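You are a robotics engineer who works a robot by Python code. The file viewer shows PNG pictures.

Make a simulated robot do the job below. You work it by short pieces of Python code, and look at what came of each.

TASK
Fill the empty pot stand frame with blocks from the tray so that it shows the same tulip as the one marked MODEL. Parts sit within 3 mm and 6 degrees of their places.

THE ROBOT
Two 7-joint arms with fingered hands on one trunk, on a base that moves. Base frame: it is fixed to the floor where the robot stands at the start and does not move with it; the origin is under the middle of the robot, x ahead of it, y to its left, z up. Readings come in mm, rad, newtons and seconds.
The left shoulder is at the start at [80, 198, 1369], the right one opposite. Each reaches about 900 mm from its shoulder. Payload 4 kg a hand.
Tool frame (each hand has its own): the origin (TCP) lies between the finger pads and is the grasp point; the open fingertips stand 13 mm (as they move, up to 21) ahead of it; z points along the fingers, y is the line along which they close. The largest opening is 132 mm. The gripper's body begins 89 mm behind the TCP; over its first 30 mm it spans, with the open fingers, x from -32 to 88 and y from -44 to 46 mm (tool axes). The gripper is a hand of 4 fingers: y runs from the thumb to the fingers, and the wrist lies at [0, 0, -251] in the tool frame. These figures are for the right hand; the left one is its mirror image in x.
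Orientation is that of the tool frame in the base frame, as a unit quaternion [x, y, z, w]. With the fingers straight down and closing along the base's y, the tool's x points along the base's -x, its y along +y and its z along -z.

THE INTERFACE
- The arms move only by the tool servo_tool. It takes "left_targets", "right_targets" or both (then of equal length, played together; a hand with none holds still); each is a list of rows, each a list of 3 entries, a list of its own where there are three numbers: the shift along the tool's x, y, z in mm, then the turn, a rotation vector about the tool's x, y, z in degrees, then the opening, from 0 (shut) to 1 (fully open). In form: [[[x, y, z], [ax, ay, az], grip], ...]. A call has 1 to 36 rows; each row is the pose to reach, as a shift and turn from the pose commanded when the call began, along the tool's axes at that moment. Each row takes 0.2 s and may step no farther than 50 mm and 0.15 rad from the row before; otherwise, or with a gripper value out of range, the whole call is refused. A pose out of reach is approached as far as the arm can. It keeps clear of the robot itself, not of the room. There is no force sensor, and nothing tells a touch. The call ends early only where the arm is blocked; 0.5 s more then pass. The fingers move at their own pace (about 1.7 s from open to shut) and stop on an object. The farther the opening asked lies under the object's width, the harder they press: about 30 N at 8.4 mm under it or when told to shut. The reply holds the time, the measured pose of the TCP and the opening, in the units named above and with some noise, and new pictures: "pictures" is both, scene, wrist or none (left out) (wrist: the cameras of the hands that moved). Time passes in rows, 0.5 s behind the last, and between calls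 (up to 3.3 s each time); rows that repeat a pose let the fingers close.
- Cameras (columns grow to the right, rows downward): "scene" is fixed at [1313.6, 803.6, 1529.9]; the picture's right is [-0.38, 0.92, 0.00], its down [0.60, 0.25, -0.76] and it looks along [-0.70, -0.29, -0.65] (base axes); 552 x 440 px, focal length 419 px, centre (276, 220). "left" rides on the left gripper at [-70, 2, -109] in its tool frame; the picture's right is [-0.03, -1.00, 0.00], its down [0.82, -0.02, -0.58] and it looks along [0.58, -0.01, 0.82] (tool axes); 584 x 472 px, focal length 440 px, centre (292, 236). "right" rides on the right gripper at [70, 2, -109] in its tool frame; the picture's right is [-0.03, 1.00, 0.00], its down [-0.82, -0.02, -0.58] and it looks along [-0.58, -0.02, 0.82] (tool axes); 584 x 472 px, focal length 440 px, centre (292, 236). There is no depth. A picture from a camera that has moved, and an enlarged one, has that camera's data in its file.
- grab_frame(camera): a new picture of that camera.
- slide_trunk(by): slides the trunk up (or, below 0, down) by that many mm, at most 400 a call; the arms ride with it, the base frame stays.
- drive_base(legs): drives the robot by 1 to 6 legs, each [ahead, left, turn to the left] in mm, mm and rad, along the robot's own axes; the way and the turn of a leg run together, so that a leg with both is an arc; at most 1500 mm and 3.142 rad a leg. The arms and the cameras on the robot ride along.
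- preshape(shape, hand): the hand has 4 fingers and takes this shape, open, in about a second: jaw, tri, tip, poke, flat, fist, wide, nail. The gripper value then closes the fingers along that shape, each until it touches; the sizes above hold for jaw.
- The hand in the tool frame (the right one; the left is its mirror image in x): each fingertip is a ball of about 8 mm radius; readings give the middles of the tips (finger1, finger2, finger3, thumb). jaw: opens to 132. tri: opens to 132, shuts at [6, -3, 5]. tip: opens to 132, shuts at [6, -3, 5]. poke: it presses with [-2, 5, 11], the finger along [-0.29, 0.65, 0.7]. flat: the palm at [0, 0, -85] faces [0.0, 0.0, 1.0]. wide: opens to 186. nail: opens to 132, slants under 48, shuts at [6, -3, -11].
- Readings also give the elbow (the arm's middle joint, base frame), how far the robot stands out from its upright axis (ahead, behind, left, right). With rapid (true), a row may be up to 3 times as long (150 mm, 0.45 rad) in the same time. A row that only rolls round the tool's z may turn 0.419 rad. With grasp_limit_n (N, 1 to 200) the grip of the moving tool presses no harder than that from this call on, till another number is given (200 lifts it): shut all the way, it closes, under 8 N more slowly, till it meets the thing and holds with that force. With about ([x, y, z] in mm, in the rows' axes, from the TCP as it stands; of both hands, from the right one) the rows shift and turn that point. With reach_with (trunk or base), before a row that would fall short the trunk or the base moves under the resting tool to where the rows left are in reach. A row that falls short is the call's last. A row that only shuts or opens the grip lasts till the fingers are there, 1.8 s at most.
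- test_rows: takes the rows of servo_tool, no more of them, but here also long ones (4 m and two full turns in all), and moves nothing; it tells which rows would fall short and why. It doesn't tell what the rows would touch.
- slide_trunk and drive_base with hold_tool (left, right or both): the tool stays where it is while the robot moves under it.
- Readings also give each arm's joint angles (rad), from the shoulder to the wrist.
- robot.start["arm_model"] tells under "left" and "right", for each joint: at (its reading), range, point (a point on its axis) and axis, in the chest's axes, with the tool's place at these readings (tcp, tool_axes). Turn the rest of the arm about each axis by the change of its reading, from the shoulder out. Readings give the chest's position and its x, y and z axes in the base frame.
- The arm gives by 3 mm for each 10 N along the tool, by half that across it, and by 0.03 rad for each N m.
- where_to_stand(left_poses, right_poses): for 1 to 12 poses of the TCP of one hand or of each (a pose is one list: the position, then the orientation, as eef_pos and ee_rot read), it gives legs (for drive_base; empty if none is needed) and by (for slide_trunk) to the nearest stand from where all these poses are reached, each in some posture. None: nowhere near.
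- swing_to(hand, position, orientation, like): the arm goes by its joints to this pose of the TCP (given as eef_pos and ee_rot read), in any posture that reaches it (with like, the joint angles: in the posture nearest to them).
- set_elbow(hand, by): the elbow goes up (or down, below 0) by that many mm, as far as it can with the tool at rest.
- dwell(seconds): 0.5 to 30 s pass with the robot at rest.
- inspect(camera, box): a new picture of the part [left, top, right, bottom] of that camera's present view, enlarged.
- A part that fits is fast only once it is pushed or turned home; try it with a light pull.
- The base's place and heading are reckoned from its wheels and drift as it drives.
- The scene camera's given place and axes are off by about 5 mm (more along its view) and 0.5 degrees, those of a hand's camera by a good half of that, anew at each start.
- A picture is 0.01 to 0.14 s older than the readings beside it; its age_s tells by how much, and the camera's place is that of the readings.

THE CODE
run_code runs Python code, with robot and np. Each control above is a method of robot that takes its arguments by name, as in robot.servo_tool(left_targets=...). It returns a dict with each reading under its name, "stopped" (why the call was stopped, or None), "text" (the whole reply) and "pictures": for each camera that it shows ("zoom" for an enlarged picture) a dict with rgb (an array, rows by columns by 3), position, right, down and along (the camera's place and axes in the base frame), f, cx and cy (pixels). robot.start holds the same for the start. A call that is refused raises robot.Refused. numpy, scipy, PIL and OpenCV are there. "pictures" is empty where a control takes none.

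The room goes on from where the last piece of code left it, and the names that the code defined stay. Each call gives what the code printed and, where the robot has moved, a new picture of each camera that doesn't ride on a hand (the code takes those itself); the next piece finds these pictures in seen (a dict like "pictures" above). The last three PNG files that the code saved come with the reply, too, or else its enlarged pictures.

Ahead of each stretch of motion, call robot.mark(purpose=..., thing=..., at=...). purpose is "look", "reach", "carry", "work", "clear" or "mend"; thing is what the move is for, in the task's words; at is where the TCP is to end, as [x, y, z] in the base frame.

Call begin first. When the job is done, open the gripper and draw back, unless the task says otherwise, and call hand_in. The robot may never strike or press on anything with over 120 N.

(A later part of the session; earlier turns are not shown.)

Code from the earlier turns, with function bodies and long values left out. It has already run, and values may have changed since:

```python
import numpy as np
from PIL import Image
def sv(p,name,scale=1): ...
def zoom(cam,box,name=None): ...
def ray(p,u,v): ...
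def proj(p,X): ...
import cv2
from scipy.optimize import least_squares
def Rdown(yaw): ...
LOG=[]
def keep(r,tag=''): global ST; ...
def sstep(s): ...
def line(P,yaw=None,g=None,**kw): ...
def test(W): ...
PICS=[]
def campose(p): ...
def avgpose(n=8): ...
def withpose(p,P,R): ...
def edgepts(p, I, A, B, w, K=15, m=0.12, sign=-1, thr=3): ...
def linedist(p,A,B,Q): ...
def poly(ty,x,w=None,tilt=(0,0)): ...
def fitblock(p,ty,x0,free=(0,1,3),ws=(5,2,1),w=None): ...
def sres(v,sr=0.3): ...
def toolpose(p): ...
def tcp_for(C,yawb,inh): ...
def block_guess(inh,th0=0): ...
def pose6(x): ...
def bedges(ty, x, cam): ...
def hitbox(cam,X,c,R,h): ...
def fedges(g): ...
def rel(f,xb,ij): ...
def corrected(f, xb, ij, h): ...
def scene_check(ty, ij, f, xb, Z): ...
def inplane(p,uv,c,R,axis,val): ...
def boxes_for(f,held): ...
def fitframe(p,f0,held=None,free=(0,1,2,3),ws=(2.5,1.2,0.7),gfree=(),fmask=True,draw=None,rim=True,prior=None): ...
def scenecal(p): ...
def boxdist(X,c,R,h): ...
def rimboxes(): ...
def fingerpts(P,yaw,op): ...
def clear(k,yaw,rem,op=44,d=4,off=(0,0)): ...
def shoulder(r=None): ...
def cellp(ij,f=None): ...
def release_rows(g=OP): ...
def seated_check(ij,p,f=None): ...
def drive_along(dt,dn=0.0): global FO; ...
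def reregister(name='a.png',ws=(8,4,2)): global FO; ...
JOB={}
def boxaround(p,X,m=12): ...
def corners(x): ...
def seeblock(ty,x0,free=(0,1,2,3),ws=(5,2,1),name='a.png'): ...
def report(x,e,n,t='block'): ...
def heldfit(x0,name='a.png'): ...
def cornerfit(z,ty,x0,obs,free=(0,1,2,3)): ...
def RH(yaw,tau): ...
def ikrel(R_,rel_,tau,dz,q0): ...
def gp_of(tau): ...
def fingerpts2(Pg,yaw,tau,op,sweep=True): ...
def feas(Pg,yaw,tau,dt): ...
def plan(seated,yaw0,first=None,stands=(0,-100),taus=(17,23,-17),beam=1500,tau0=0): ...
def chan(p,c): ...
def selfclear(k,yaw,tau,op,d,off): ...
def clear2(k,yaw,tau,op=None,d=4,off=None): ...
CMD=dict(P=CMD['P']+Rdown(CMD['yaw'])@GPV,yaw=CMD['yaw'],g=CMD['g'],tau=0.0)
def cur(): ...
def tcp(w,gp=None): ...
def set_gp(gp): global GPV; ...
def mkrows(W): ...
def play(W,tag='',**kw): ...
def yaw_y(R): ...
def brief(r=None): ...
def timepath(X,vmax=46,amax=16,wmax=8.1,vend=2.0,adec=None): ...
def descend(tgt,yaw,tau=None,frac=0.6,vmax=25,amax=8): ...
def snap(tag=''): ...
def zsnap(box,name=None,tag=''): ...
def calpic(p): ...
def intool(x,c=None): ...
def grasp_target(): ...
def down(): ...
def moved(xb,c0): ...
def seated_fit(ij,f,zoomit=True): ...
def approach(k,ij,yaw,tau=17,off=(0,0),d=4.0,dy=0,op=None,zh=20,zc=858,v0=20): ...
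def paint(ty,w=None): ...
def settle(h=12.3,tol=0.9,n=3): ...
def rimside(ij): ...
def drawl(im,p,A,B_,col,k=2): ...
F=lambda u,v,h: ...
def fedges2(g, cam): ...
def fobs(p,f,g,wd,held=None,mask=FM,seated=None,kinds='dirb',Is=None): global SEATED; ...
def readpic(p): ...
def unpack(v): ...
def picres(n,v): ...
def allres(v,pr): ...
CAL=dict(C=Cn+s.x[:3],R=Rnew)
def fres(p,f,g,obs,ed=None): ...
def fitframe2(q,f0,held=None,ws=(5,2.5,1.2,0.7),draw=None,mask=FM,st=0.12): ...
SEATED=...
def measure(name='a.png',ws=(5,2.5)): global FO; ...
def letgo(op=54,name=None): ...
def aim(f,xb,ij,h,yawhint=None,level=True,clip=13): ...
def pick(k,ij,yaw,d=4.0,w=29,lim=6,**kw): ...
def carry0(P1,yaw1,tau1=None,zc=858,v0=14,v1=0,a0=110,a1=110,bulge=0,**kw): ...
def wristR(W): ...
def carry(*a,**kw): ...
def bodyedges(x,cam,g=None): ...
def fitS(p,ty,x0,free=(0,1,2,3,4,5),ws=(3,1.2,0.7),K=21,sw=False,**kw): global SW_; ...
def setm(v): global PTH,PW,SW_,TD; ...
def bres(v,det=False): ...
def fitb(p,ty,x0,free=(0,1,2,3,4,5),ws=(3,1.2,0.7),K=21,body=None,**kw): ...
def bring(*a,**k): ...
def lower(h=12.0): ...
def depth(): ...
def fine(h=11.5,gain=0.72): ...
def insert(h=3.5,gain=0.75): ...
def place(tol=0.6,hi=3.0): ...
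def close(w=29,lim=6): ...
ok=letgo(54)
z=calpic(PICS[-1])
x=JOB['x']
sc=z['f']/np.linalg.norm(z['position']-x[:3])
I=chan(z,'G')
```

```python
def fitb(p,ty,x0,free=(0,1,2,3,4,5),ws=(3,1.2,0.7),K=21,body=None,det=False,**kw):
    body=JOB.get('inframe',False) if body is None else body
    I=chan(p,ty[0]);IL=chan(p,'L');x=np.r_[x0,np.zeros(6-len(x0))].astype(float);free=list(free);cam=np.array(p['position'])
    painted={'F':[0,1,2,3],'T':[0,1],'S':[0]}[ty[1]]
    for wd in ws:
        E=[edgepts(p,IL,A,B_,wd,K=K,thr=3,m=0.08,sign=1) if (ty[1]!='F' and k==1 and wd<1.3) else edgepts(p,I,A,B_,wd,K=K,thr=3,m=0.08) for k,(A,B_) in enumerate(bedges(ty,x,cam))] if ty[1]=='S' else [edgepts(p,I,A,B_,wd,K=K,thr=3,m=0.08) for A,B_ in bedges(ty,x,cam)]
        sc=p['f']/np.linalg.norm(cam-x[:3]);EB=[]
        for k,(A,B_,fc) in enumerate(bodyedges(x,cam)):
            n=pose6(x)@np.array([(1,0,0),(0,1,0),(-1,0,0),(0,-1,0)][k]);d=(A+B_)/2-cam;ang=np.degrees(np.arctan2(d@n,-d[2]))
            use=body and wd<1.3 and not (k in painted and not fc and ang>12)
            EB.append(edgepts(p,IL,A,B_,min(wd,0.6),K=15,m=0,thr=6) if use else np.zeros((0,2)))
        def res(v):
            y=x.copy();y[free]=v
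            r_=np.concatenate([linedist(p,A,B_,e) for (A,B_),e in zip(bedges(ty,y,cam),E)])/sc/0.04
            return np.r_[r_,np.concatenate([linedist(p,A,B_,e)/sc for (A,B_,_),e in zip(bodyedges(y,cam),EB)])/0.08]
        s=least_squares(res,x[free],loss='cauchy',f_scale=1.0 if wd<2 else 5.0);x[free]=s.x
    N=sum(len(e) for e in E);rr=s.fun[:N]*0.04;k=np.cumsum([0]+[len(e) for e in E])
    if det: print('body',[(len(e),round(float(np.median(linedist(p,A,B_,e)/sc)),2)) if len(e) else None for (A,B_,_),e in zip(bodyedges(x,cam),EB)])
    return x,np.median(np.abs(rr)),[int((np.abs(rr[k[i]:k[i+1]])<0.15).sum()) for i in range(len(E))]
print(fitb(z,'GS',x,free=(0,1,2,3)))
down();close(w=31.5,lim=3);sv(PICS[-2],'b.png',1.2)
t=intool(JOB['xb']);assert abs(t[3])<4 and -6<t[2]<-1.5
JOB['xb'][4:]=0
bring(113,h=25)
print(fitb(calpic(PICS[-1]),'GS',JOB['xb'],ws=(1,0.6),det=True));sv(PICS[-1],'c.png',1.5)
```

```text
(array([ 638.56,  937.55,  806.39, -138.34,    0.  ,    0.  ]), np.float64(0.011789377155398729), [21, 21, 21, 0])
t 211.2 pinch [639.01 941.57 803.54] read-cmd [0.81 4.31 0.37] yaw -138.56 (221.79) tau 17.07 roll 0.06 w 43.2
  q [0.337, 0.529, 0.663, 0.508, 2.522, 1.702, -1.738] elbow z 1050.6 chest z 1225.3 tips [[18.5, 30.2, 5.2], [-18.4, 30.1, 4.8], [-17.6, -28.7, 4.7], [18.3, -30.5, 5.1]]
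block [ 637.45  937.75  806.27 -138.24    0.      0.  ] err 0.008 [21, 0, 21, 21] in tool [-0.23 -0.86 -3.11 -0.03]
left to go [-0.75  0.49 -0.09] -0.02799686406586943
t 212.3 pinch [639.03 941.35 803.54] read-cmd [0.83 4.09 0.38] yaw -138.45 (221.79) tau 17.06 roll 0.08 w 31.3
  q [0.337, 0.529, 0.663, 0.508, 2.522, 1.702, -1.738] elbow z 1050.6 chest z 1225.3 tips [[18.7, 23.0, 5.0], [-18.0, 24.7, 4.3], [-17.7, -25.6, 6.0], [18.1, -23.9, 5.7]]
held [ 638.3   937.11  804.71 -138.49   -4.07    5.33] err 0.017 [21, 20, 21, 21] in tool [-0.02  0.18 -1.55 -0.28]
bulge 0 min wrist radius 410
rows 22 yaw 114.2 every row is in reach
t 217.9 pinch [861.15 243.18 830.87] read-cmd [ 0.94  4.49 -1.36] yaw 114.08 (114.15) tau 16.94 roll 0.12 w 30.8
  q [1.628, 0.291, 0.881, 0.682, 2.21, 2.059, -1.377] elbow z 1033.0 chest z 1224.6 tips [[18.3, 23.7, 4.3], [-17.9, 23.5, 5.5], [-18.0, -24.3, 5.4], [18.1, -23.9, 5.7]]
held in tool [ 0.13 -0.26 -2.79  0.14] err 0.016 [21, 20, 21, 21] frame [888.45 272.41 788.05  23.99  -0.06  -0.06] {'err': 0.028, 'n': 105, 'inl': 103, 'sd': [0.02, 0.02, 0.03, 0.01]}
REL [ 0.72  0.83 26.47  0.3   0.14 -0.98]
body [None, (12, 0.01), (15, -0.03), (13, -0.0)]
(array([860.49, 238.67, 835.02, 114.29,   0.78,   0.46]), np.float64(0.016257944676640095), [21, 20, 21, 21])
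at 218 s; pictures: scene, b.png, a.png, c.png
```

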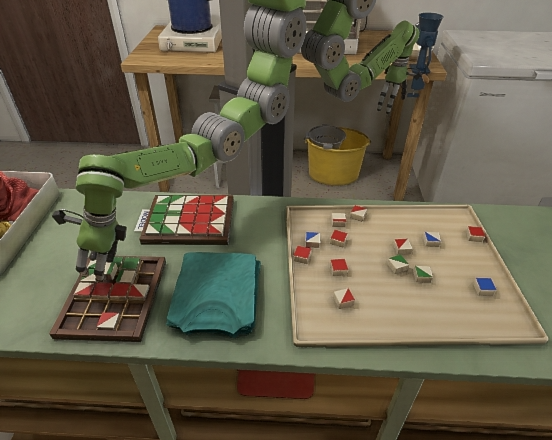

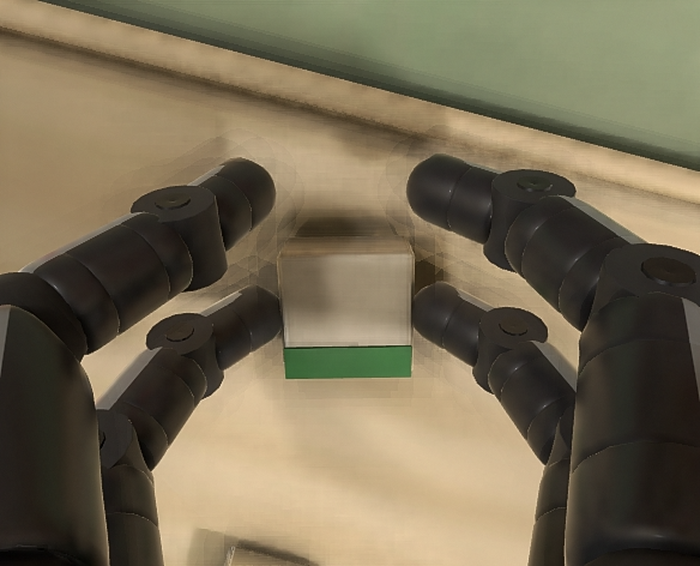

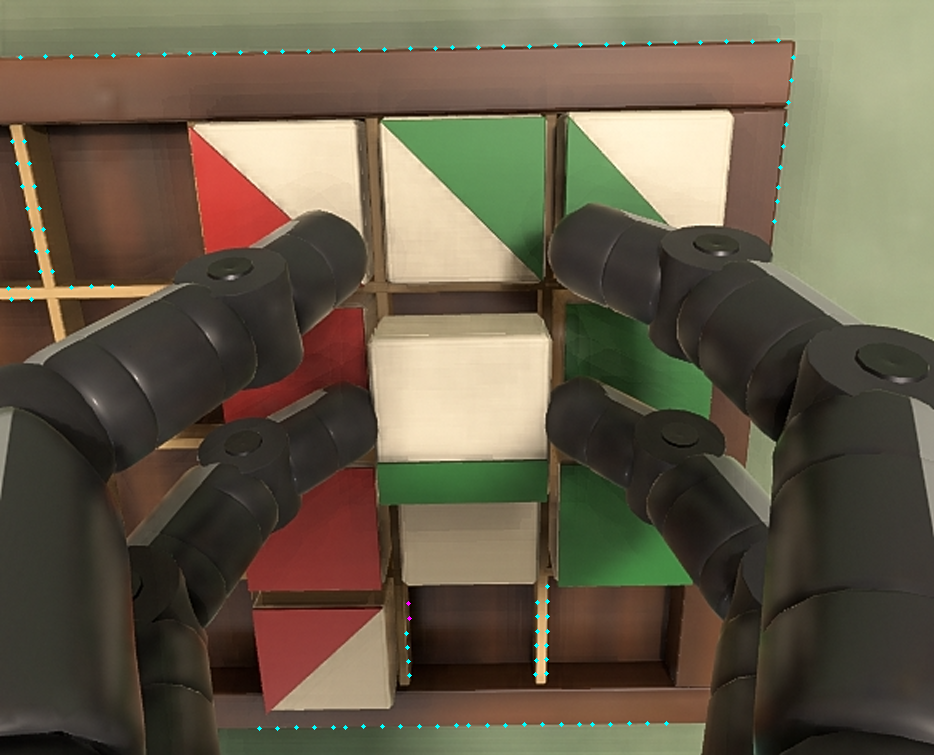

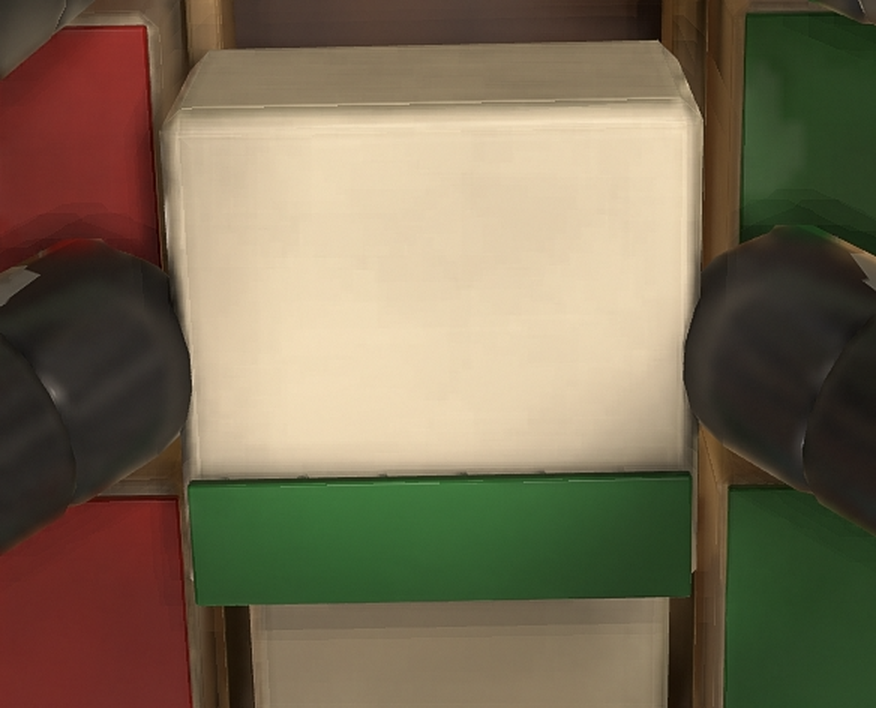

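```python
def hard(tol=0.33,n=4):
    d=-intool(JOB['xb'])[2];h=11.6+d+0.3
    if JOB['er'][2]>h+4: lower(h-0.2)
    for _ in range(n):
        e=JOB['er']
        if np.abs(e[:2]).max()+0.3*abs(e[3])<tol+0.08 and e[2]<h+1.2: return True
        fine(h)
    e=JOB['er'];return np.abs(e[:2]).max()+0.3*abs(e[3])<tol+0.08
ok=hard();print(ok);sv(PICS[-1],'c.png',1.5)
```

```text
t 218.8 pinch [859.21 240.77 819.47] read-cmd [-0.57  2.57 -1.39] yaw 114.01 (113.85) tau 17.67 roll 0.18 w 30.8
  q [1.627, 0.279, 0.859, 0.696, 2.22, 2.021, -1.349] elbow z 1026.7 chest z 1224.6 tips [[18.3, 23.7, 4.3], [-17.9, 23.5, 5.5], [-18.0, -24.3, 5.4], [18.1, -23.9, 5.7]]
held in tool [ 0.02 -0.09 -3.03  0.13] err 0.008 [21, 20, 21, 21] frame [889.38 273.55 788.61  23.74  -0.1   -0.07] {'err': 0.022, 'n': 65, 'inl': 65, 'sd': [0.03, 0.03, 0.16, 0.02]}
REL [-1.29 -0.46 14.75  0.24  0.17 -0.23]
step [ 0.71  0.67  0.   -0.17  0.    0.  ]
t 219.6 pinch [860.97 243.05 820.06] read-cmd [ 0.47  4.18 -0.81] yaw 113.54 (113.68) tau 18.10 roll 0.11 w 31.2
  q [1.623, 0.283, 0.853, 0.695, 2.213, 2.016, -1.335] elbow z 1024.6 chest z 1224.6 tips [[18.3, 23.7, 4.3], [-17.9, 23.5, 5.5], [-18.0, -24.3, 5.4], [18.1, -23.9, 5.7]]
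held in tool [-0.03  0.11 -3.15  0.09] err 0.008 [21, 21, 21, 20] frame [889.03 274.01 788.63  24.04  -0.19  -0.08] {'err': 0.021, 'n': 65, 'inl': 65, 'sd': [0.03, 0.04, 0.18, 0.02]}
REL [-0.47 -0.62 14.8  -0.27 -0.07  0.15]
step [0.12 0.54 0.   0.19 0.   0.  ]
t 220.5 pinch [860.97 243.05 820.26] read-cmd [ 0.35  3.64 -0.61] yaw 113.54 (113.87) tau 18.10 roll 0.11 w 30.5
  q [1.623, 0.283, 0.853, 0.696, 2.213, 2.018, -1.335] elbow z 1026.1 chest z 1224.6 tips [[18.3, 23.7, 4.3], [-17.9, 23.5, 5.5], [-18.0, -24.3, 5.4], [18.1, -23.9, 5.7]]
held in tool [ 0.06  0.2  -2.7   0.04] err 0.008 [21, 21, 21, 19] frame [889.07 274.68 788.4   24.24  -0.14  -0.07] {'err': 0.021, 'n': 65, 'inl': 65, 'sd': [0.04, 0.03, 0.16, 0.02]}
REL [-0.57 -0.72 14.61 -0.32 -0.11  0.25]
step [0.16 0.64 0.   0.23 0.   0.  ]
t 221.3 pinch [860.4  243.84 818.94] read-cmd [-0.39  3.78 -1.93] yaw 113.98 (114.11) tau 17.80 roll 0.37 w 30.4
  q [1.621, 0.284, 0.853, 0.693, 2.215, 2.018, -1.344] elbow z 1023.8 chest z 1224.5 tips [[18.3, 23.7, 4.3], [-17.9, 23.5, 5.5], [-18.4, -23.0, 5.4], [18.1, -23.9, 5.7]]
held in tool [ 0.03  0.31 -2.92  0.11] err 0.008 [21, 21, 21, 19] frame [888.81 274.65 788.31  23.99  -0.14  -0.04] {'err': 0.027, 'n': 66, 'inl': 65, 'sd': [0.03, 0.03, 0.15, 0.02]}
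REL [ 0.08 -0.34 14.9   0.23 -0.16  0.01]
True
at 221 s; pictures: scene, a.png, c.png
```

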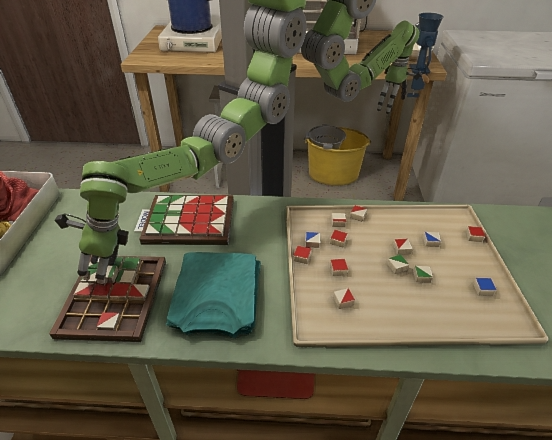

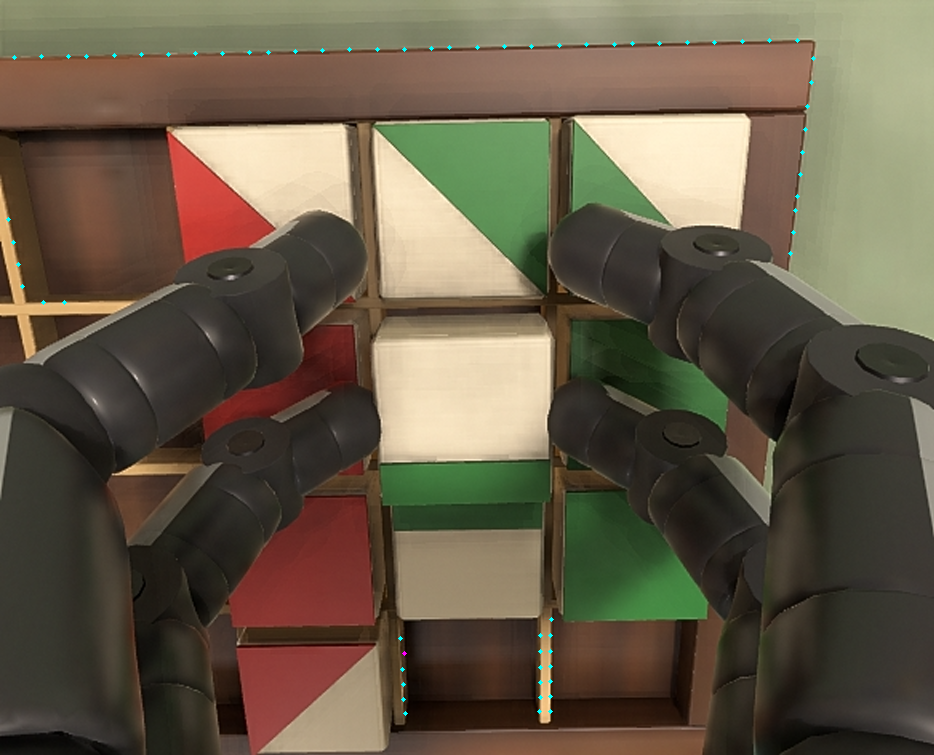

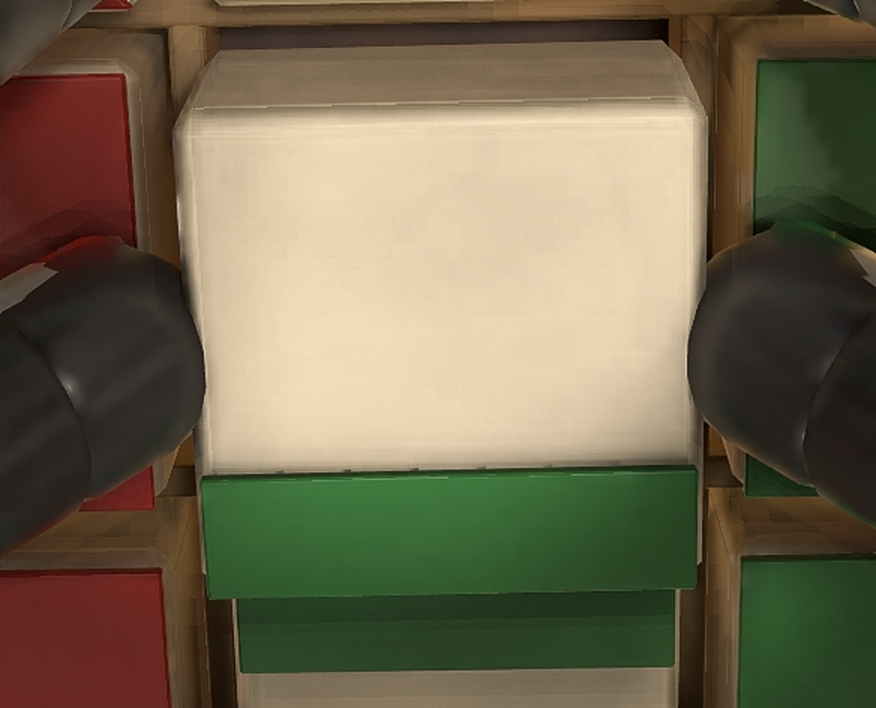

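```python
ok=letgo(54,'a.png');print(ok);brief();sv(PICS[-1],'c.png',1.5)
```

```text
SEATED (1, 1) [  2.73   0.1    5.2    1.59 -17.84  -1.35] 0.016 [21, 21, 21, 21] frame inl 65 66
False
t 222.1 pinch [860.92 243.9  818.87] read-cmd [ 0.13  3.84 -1.99] yaw 113.98 (114.11) tau 18.05 roll 0.34 w 53.6
  q [1.621, 0.284, 0.853, 0.693, 2.215, 2.016, -1.342] elbow z 1029.0 chest z 1224.5 tips [[18.2, 34.4, 5.5], [-18.2, 34.1, 6.5], [-17.7, -34.9, 4.9], [18.2, -34.9, 5.0]]
at 222 s; pictures: scene, a.png, c.png
```

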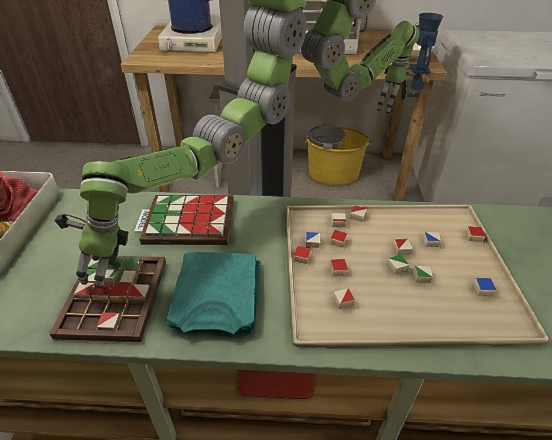

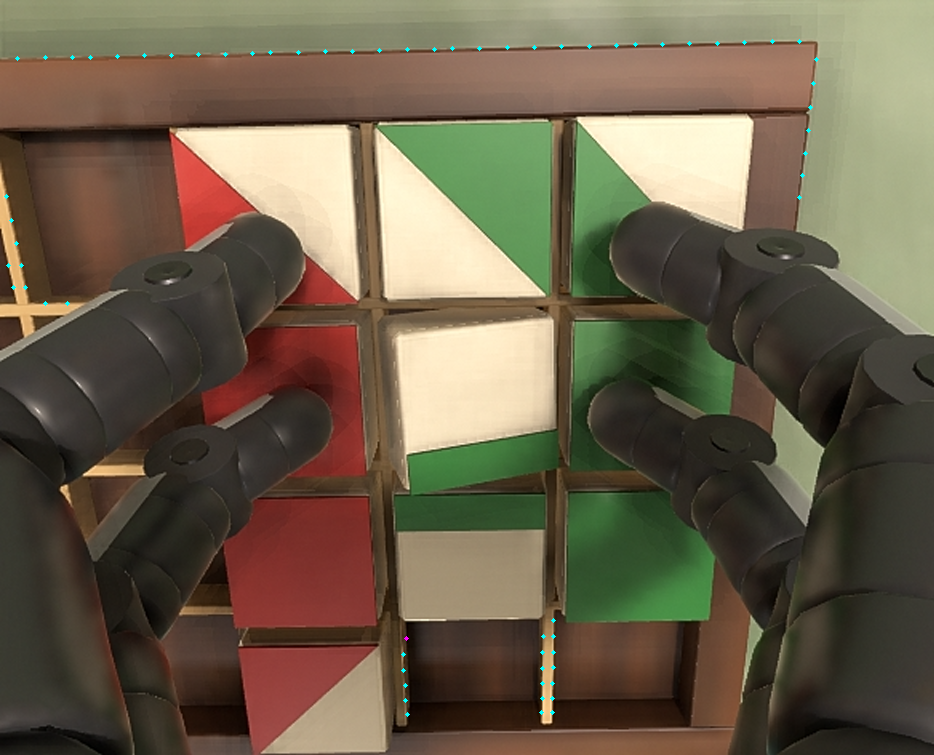

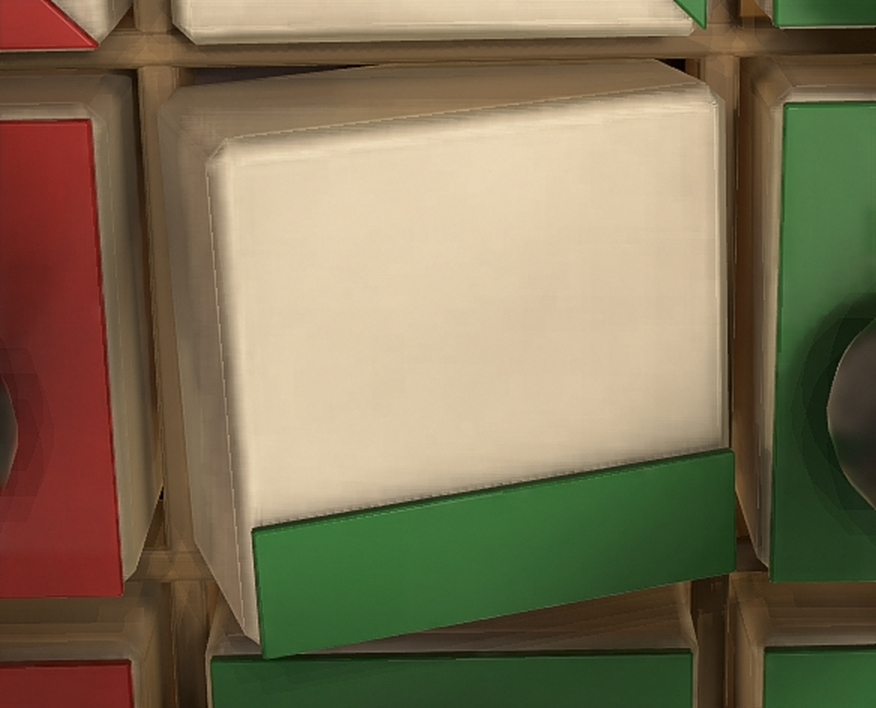

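```python
SEATED.discard((1,1))
TB=dict(JOB)
xw=JOB['xb'];fw=JOB['f']
robot.mark(purpose='mend',thing='green stripe block lying tilted in its cell',at=(xw[:3]+[0,0,5]).tolist())
c0=cur();b=c0.copy();b[2]+=30
r=play(timepath(c0+np.linspace(0,1,50)[:,None]*(b-c0),vmax=18,amax=9),'up');brief()
r=keep(robot.preshape(shape='nail',hand='right'),'nail');CMD['g']=1.0;brief()
c0=cur();b=np.r_[xw[:2],c0[2]-16,23.8,44/132,4.0]
s=np.linspace(0,1,200);X=c0+s[:,None]*(b-c0);X[:,2]=c0[2]+(b[2]-c0[2])*sstep((s-0.5)/0.5);X[:,4]=44/132
W=timepath(X);print(W[[0,-1]],len(W),test(W))
r=play(W,'turn');brief()
p=snap('nail');sv(p,'a.png',1.6)
Z=zoom('scene',[85,225,160,284.8]);sv(Z,'c.png',2)
```

```text
t 223.4 pinch [860.12 243.7  848.27] read-cmd [-0.67  3.64 -2.59] yaw 113.98 (114.11) tau 18.05 roll 0.34 w 53.7
  q [1.621, 0.283, 0.923, 0.684, 2.168, 2.1, -1.403] elbow z 1036.7 chest z 1224.5 tips [[18.2, 34.4, 5.5], [-18.4, 34.7, 5.9], [-17.7, -34.9, 4.9], [18.2, -34.9, 5.0]]
t 224.3 pinch [860.12 243.8  848.07] read-cmd [-0.67  3.74 -2.79] yaw 113.98 (114.11) tau 18.05 roll 0.34 w 126.0
  q [1.621, 0.284, 0.922, 0.684, 2.168, 2.1, -1.403] elbow z 1036.7 chest z 1224.6 tips [[18.0, 72.9, 5.1], [-17.8, 72.6, 5.7], [-18.1, -73.8, 4.8], [17.2, -72.9, 5.5]]
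[[860.71 240.02 850.86 112.49   0.33  17.73]
 [856.65 238.27 834.86  23.8    0.33   4.  ]] 17 every row is in reach
right fingertips at the last pose, as now bent (base frame): [[794.0, 295.0, 836.0], [827.0, 309.0, 834.0], [886.0, 174.0, 833.0], [853.0, 161.0, 835.0]]
t 228.2 pinch [857.39 242.01 833.5 ] read-cmd [ 0.74  3.74 -1.36] yaw 23.78 (23.80) tau 4.18 roll 0.18 w 43.8
  q [1.717, 0.525, 0.597, 0.738, 2.128, 2.473, -0.129] elbow z 1039.0 chest z 1224.6 tips [[18.3, 29.9, -10.7], [-18.8, 29.9, -11.2], [-17.6, -30.0, -10.1], [18.2, -30.4, -11.1]]
at 228 s; pictures: scene, a.png, c.png
```

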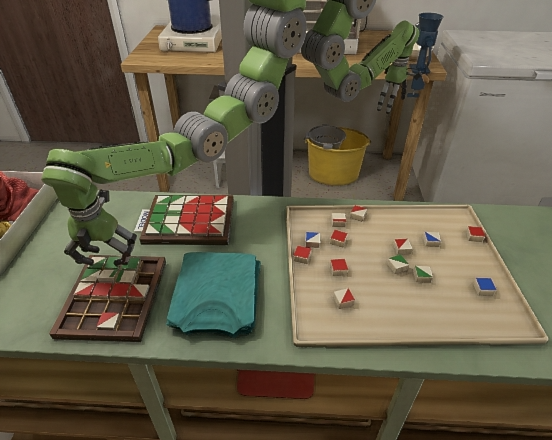

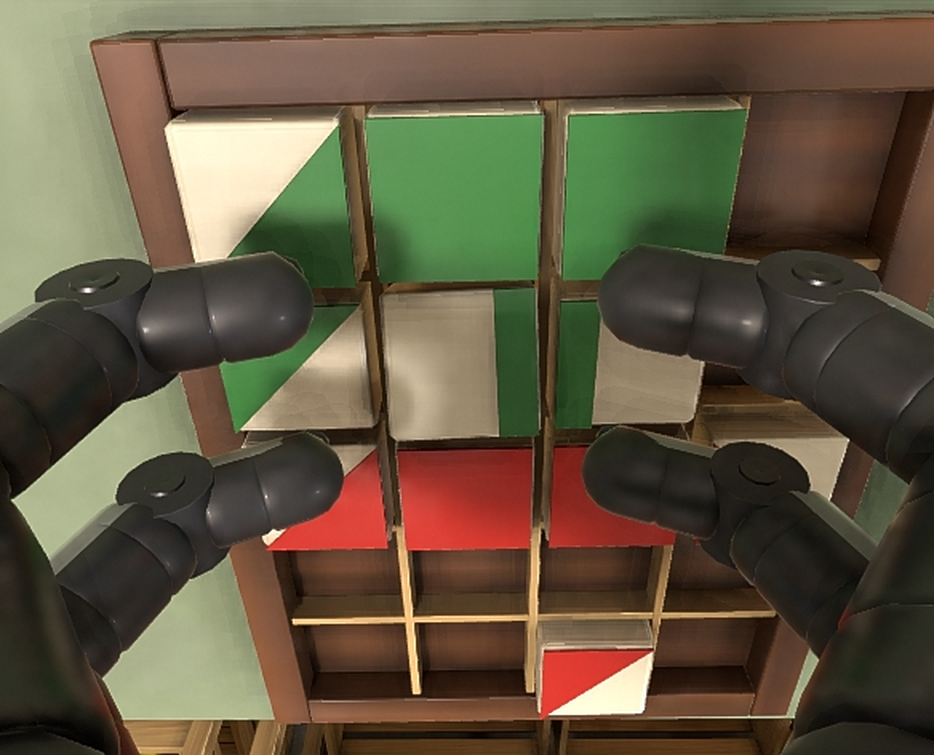

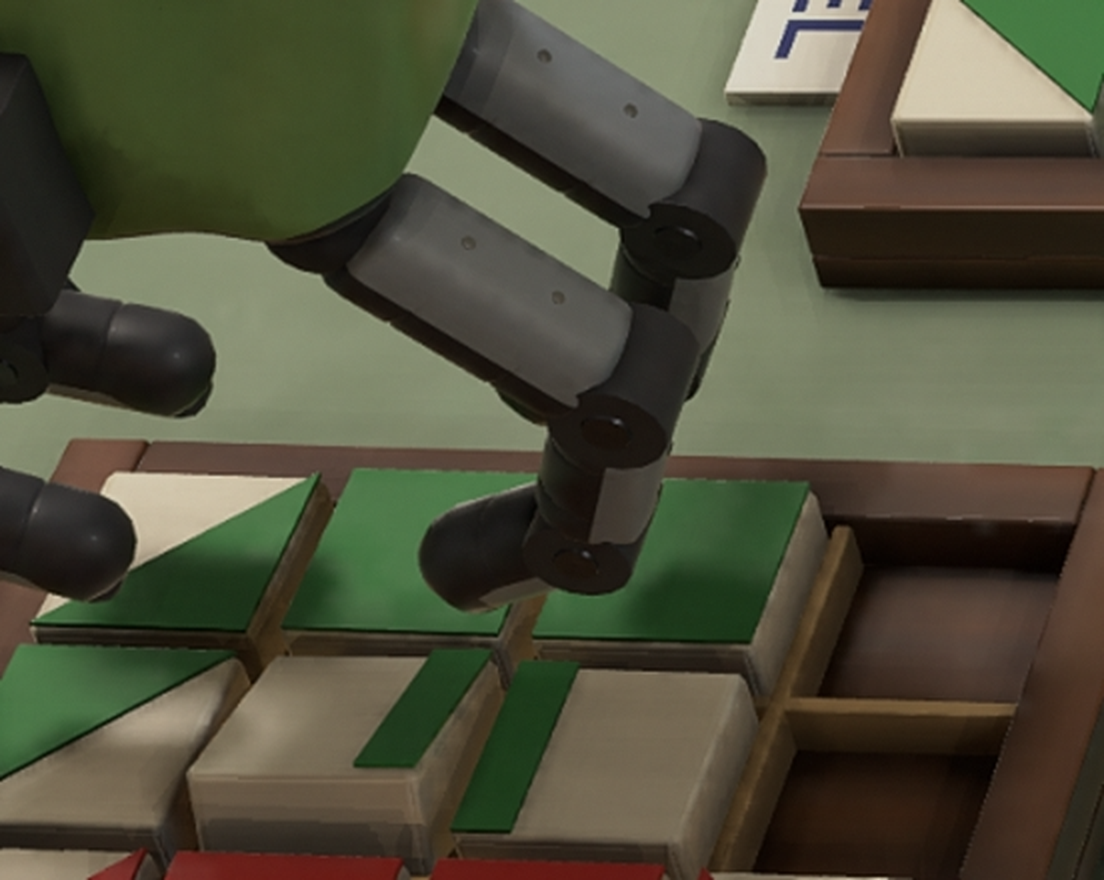

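```python
import inspect as _ins
p=snap('now');sv(p,'a.png',1.6)
s=robot.grab_frame(camera='scene')['pictures']['scene']
Image.fromarray(np.asarray(s['rgb']).astype(np.uint8)).resize((1104,880),Image.BICUBIC).save('b.png')
print(ST['right_fingertips'], ST['right_eef_pos'])
print(rel(fw,xw,(1,1)))
```

```text
[[18.3, 29.9, -10.7], [-18.8, 29.9, -11.2], [-17.6, -30.0, -10.1], [18.2, -30.4, -11.1]] [841.3, 234.9, 839.8]
[  2.73   0.1    5.2    1.59 -17.84  -1.35]
at 228 s; pictures: a.png, b.png
```

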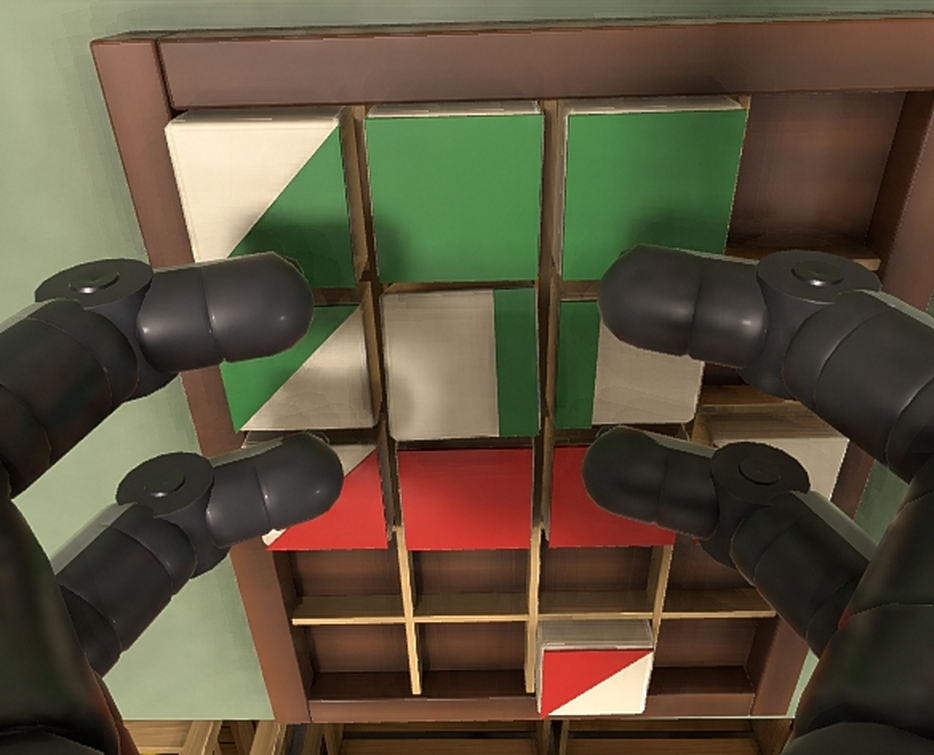

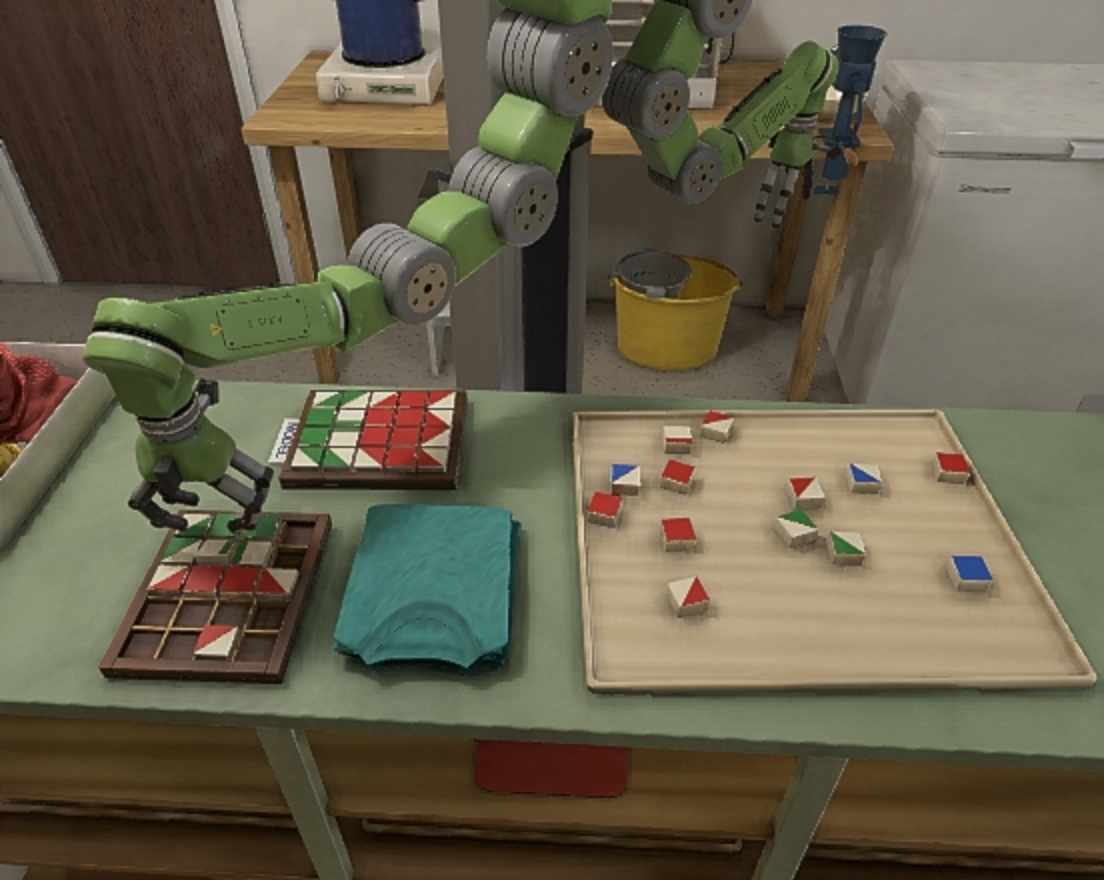

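```python
za=calpic(zsnap([335,125,465,230],'a.png'));zb=calpic(zsnap([335,235,465,340],'b.png'))
sp=proj(scenecal(s),tcp(cur())+RH(CMD['yaw'],CMD['tau'])@np.array([0,0,-11.]))
print(sp)
zs=zoom('scene',[sp[0]-46,sp[1]-37,sp[0]+46,sp[1]+37],None);sv(zs,'c.png',2)
sv(za,'a.png',1.5);sv(zb,'b.png',1.5)
print(za['rgb'].shape,za['f'],za['cx'],za['cy'])
```

```text
[105.17 254.86]
(472, 584, 3) 1977.8 -193.2 498.8
at 228 s; pictures: c.png, a.png, b.png
```

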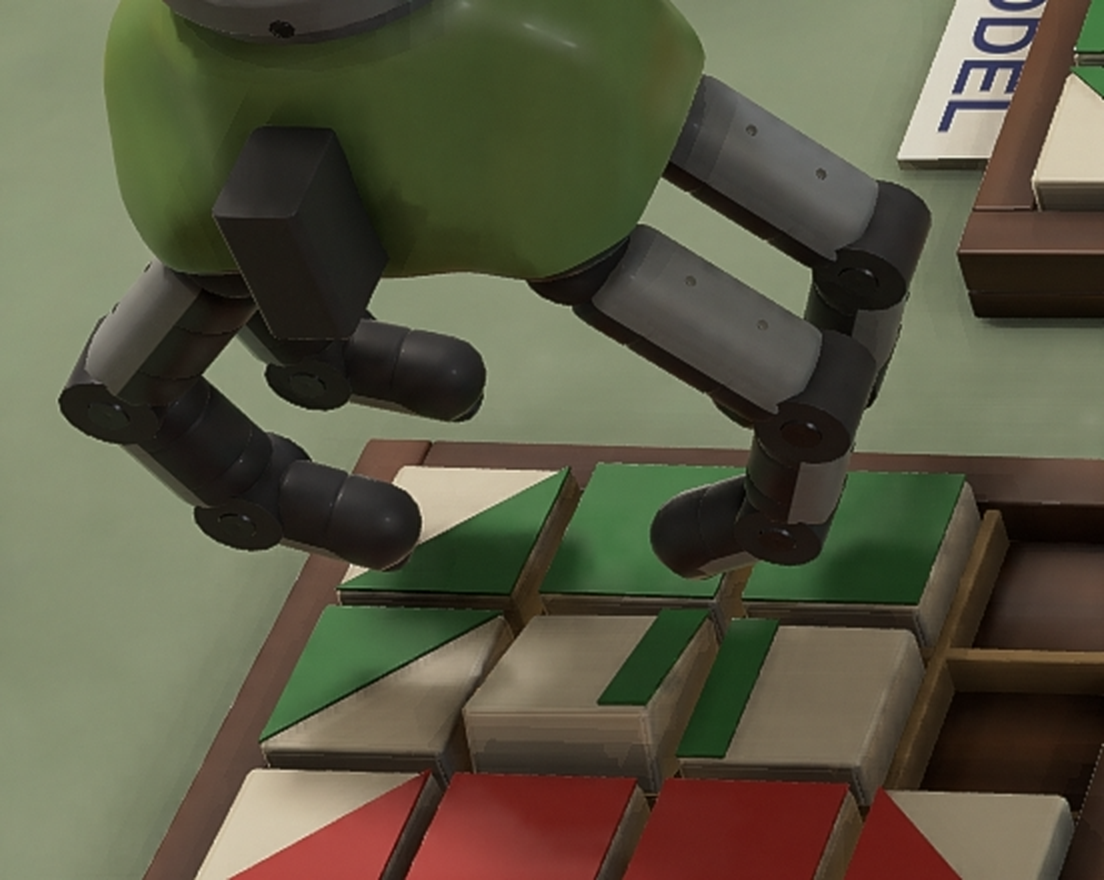

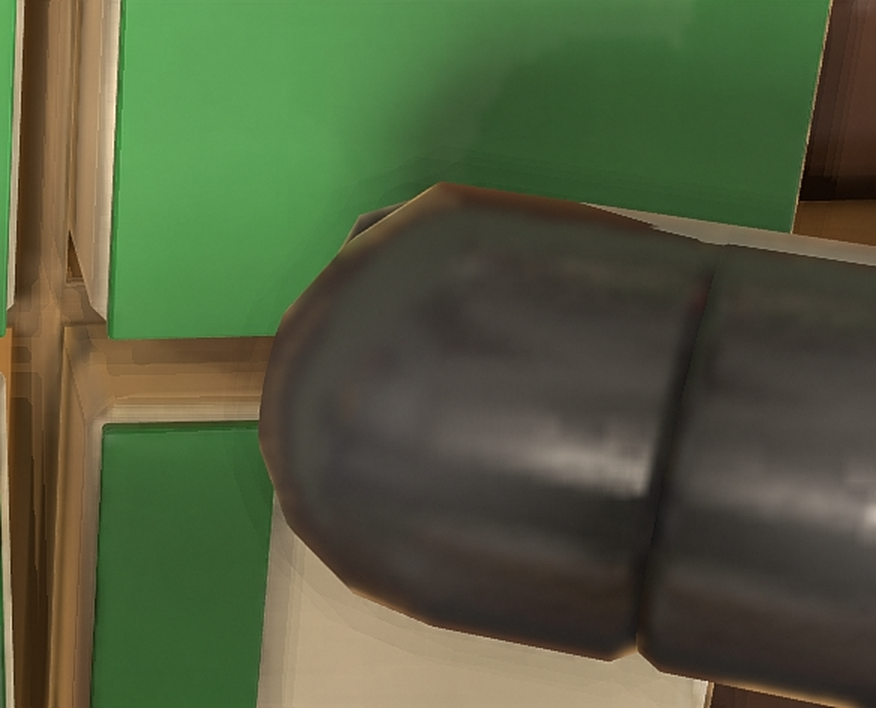

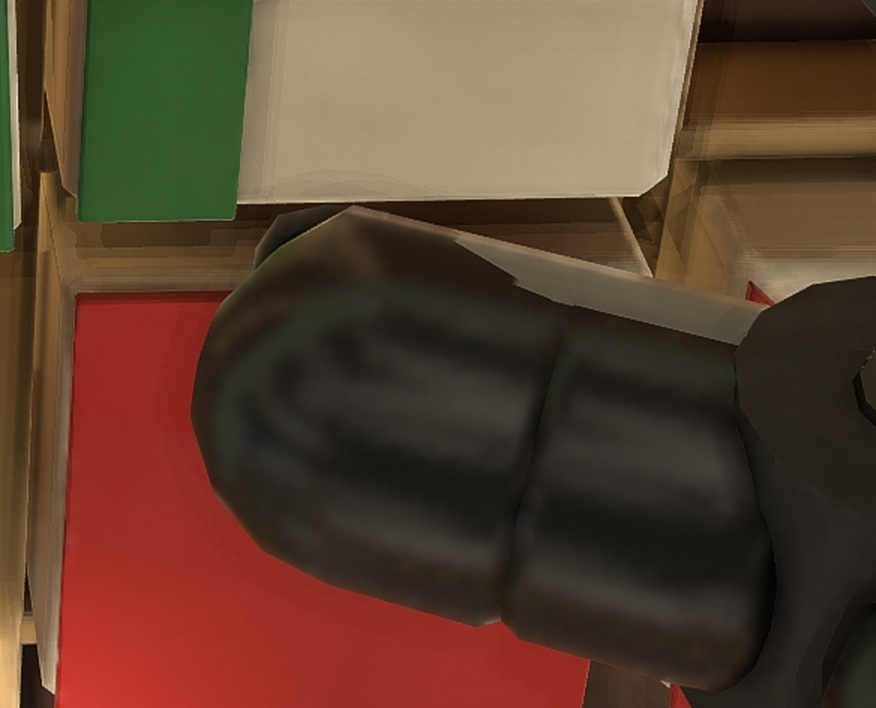

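```python
c_=cur();Rt=RH(c_[3],c_[5]);Tt=tcp(c_)
def toolray(z,u,v):
    o,d=ray(z,u,v);Pt_,Rt_=TP
    return Rt_.T@(o-Pt_),Rt_.T@d
TP=(Tt,Rt)
def at_z(z,u,v,zz):
    o,d=toolray(z,u,v);return o+d*(zz-o[2])/d[2]
for zz in (-4,-2,0,2):
    print(zz,at_z(za,360/1.5,213/1.5,zz),at_z(za,345/1.5,245/1.5,zz),at_z(zb,275/1.5,218/1.5,zz),at_z(zb,256/1.5,268/1.5,zz),at_z(zb,335/1.5,208/1.5,zz))
# ball silhouettes
def distray(z,u,v,X):
    o,d=toolray(z,u,v);w=X-o;return np.linalg.norm(w-d*(w@d))
for z_,X,pts_ in ((za,np.array([18,30,-11.]),[(440,184),(345,247),(282,318),(260,425),(286,522),(352,590),(432,626)]),(zb,np.array([-18,30,-11.]),[(352,207),(228,295),(200,352),(192,410),(212,490),(262,550),(335,588)])):
    print([round(distray(z_,u/1.5,v/1.5,X),1) for u,v in pts_])
im=np.asarray(zs['rgb']).astype(np.uint8)
cr_=im[130:310,80:440].astype(float);cr_=255*(cr_/255)**0.6
Image.fromarray(cr_.astype(np.uint8)).resize((1440,720),Image.BICUBIC).save('c.png')
```

```text
-4 [22.76 26.23 -4.  ] [21.46 25.8  -4.  ] [-13.29  26.16  -4.  ] [-16.18  25.55  -4.  ] [-12.79  28.77  -4.  ]
-2 [21.82 26.69 -2.  ] [20.49 26.25 -2.  ] [-14.93  26.61  -2.  ] [-17.88  25.99  -2.  ] [-14.42  29.28  -2.  ]
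0 [20.88 27.14  0.  ] [19.53 26.7   0.  ] [-16.57  27.07   0.  ] [-19.57  26.44   0.  ] [-16.05  29.78   0.  ]
2 [19.95 27.6   2.  ] [18.57 27.14  2.  ] [-18.21  27.52   2.  ] [-21.27  26.88   2.  ] [-17.68  30.29   2.  ]
[np.float64(8.4), np.float64(7.9), np.float64(8.1), np.float64(8.1), np.float64(8.1), np.float64(8.0), np.float64(8.0)]
[np.float64(8.5), np.float64(7.9), np.float64(8.0), np.float64(8.1), np.float64(8.2), np.float64(8.2), np.float64(8.2)]
at 228 s; pictures: c.png
```

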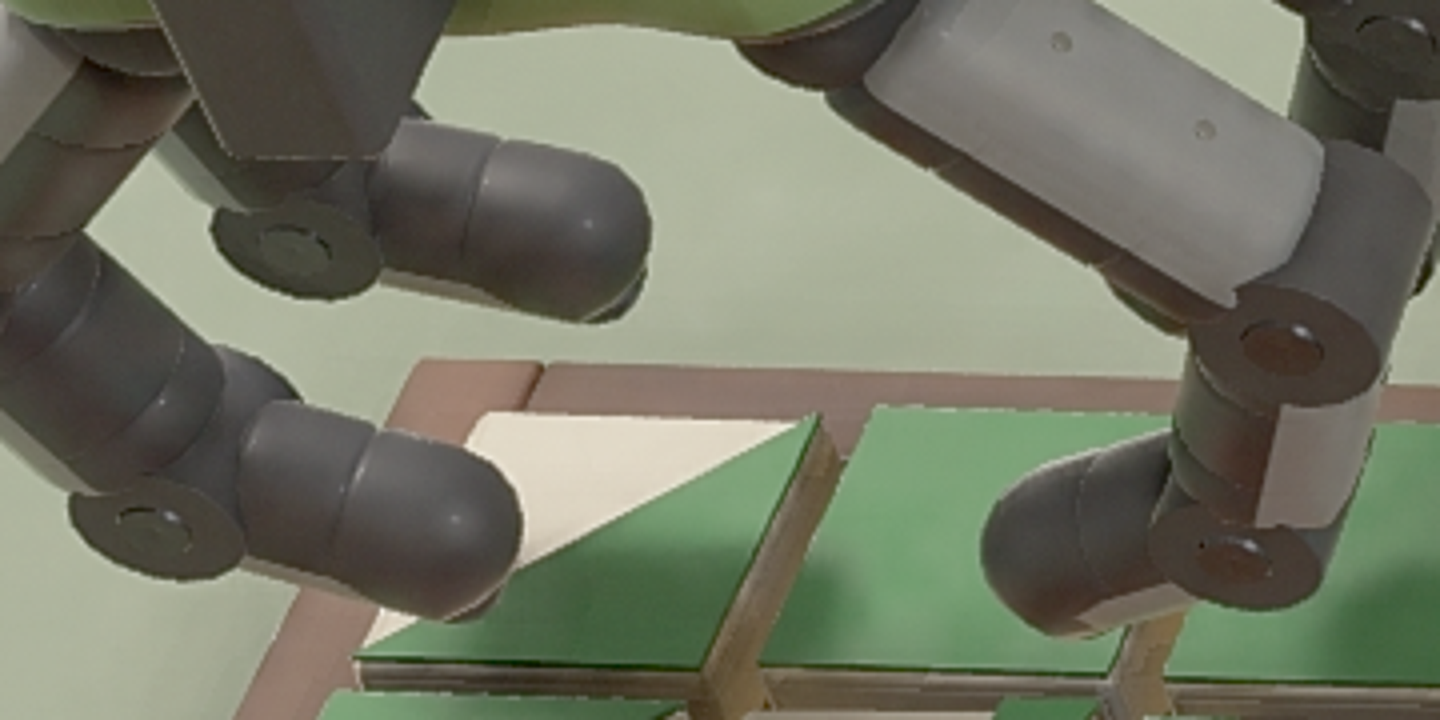

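```python
q=calpic(p)
def tri_shift(z,uvn,uvf):
    A=np.zeros((3,3));b=np.zeros(3)
    for (u,v),dx in ((uvn,18),(uvf,-18)):
        o,d=toolray(z,u,v);o=o-[dx,0,0];M=np.eye(3)-np.outer(d,d);A+=M;b+=M@o
    return np.linalg.solve(A,b)
print(tri_shift(q,(817/1.6,273/1.6),(757/1.6,463/1.6)),tri_shift(q,(93/1.6,286/1.6),(166/1.6,482/1.6)))
print(tri_shift(q,(645/1.6,297/1.6),(621/1.6,467/1.6)),tri_shift(q,(268/1.6,298/1.6),(305/1.6,471/1.6)))
for t_,r_ in LOG[-8:]:
    print(t_,r_['time'],r_['right_width'],r_['right_fingertips'])
```

```text
[  6.89  50.72 -17.08] [  9.72 -48.32 -22.01]
[-1.2  29.68 -8.48] [  1.21 -28.94 -10.63]
lower 218.8 30.8 [[18.3, 23.7, 4.3], [-17.9, 23.5, 5.5], [-18.0, -24.3, 5.4], [18.1, -23.9, 5.7]]
fine 219.6 31.2 [[18.3, 23.7, 4.3], [-17.9, 23.5, 5.5], [-18.0, -24.3, 5.4], [18.1, -23.9, 5.7]]
fine 220.5 30.5 [[18.3, 23.7, 4.3], [-17.9, 23.5, 5.5], [-18.0, -24.3, 5.4], [18.1, -23.9, 5.7]]
fine 221.3 30.4 [[18.3, 23.7, 4.3], [-17.9, 23.5, 5.5], [-18.4, -23.0, 5.4], [18.1, -23.9, 5.7]]
letgo 222.1 53.6 [[18.2, 34.4, 5.5], [-18.2, 34.1, 6.5], [-17.7, -34.9, 4.9], [18.2, -34.9, 5.0]]
up 223.4 53.7 [[18.2, 34.4, 5.5], [-18.4, 34.7, 5.9], [-17.7, -34.9, 4.9], [18.2, -34.9, 5.0]]
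nail 224.3 126.0 [[18.0, 72.9, 5.1], [-17.8, 72.6, 5.7], [-18.1, -73.8, 4.8], [17.2, -72.9, 5.5]]
turn 228.2 43.8 [[18.3, 29.9, -10.7], [-18.8, 29.9, -11.2], [-17.6, -30.0, -10.1], [18.2, -30.4, -11.1]]
at 228 s; pictures: none, as the robot has not moved
```

```python
set_gp([-18,0,-11]);print(cur())
p=snap('now');q=calpic(p)
# finger mask for the nail shape, drawn from the dark fingers
def nailmask(op):
    M=np.zeros((472,584),np.uint8);Y=8+op/2
    cam=dict(position=CAL['C'],right=CAL['R'][:,0],down=CAL['R'][:,1],along=CAL['R'][:,2],f=440,cx=292,cy=236)
    for sx in(-18,18):
        for sy in(-1,1):
            pts_=[((sx,sy*Y,-10.5),9.5),((sx,sy*(Y+20),-20),14),((sx,sy*(Y+45),-45),15),((sx,sy*(Y+50),-60),16)]
            for (A_,ra),(B2,rb) in zip(pts_[:-1],pts_[1:]):
                for s_ in np.linspace(0,1,12):
                    X=np.array(A_)*(1-s_)+np.array(B2)*s_;r_=ra*(1-s_)+rb*s_
                    uv=proj(cam,X);dd=(X-cam['position'])@cam['along']
                    cv2.circle(M,tuple(uv.astype(int).tolist()),int(440*r_/dd*1.1+3),1,-1)
    return M
FMN=nailmask(44)|nailmask(26)
im=np.asarray(p['rgb']).astype(np.uint8).copy();im[FMN>0]=(im[FMN>0]*0.6+[0,0,100]).astype(np.uint8);Image.fromarray(im).save('b.png')
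f,info=fitframe2(q,fw,xw,ws=(4,2,1.2,0.7),draw='a.png',mask=FMN);print(f,info)
z=calpic(zsnap(boxaround(q,corners(xw),22),'c.png'))
xb,e,n=fitb(z,'GS',xw,free=(0,1,2,3),ws=(4,2));xb,e,n=fitb(z,'GS',xb,ws=(1.5,1,0.6),det=True);print(xb,e,n,rel(f,xb,(1,1)))
```

```text
[857.67 238.72 850.82  23.8    0.33   4.  ]
[890.47 274.54 786.61  23.88  -0.09  -0.3 ] {'err': 0.074, 'n': 180, 'inl': 158, 'sd': [0.04, 0.04, 0.1, 0.03]}
body [(15, 0.02), None, (15, 0.02), (15, -0.02)]
[856.9  237.98 813.23 115.52   7.42 -15.82] 0.016861319842374607 [21, 21, 21, 21] [  0.69   0.26   7.16   1.62 -16.97  -0.58]
at 228 s; pictures: b.png, a.png, c.png
```

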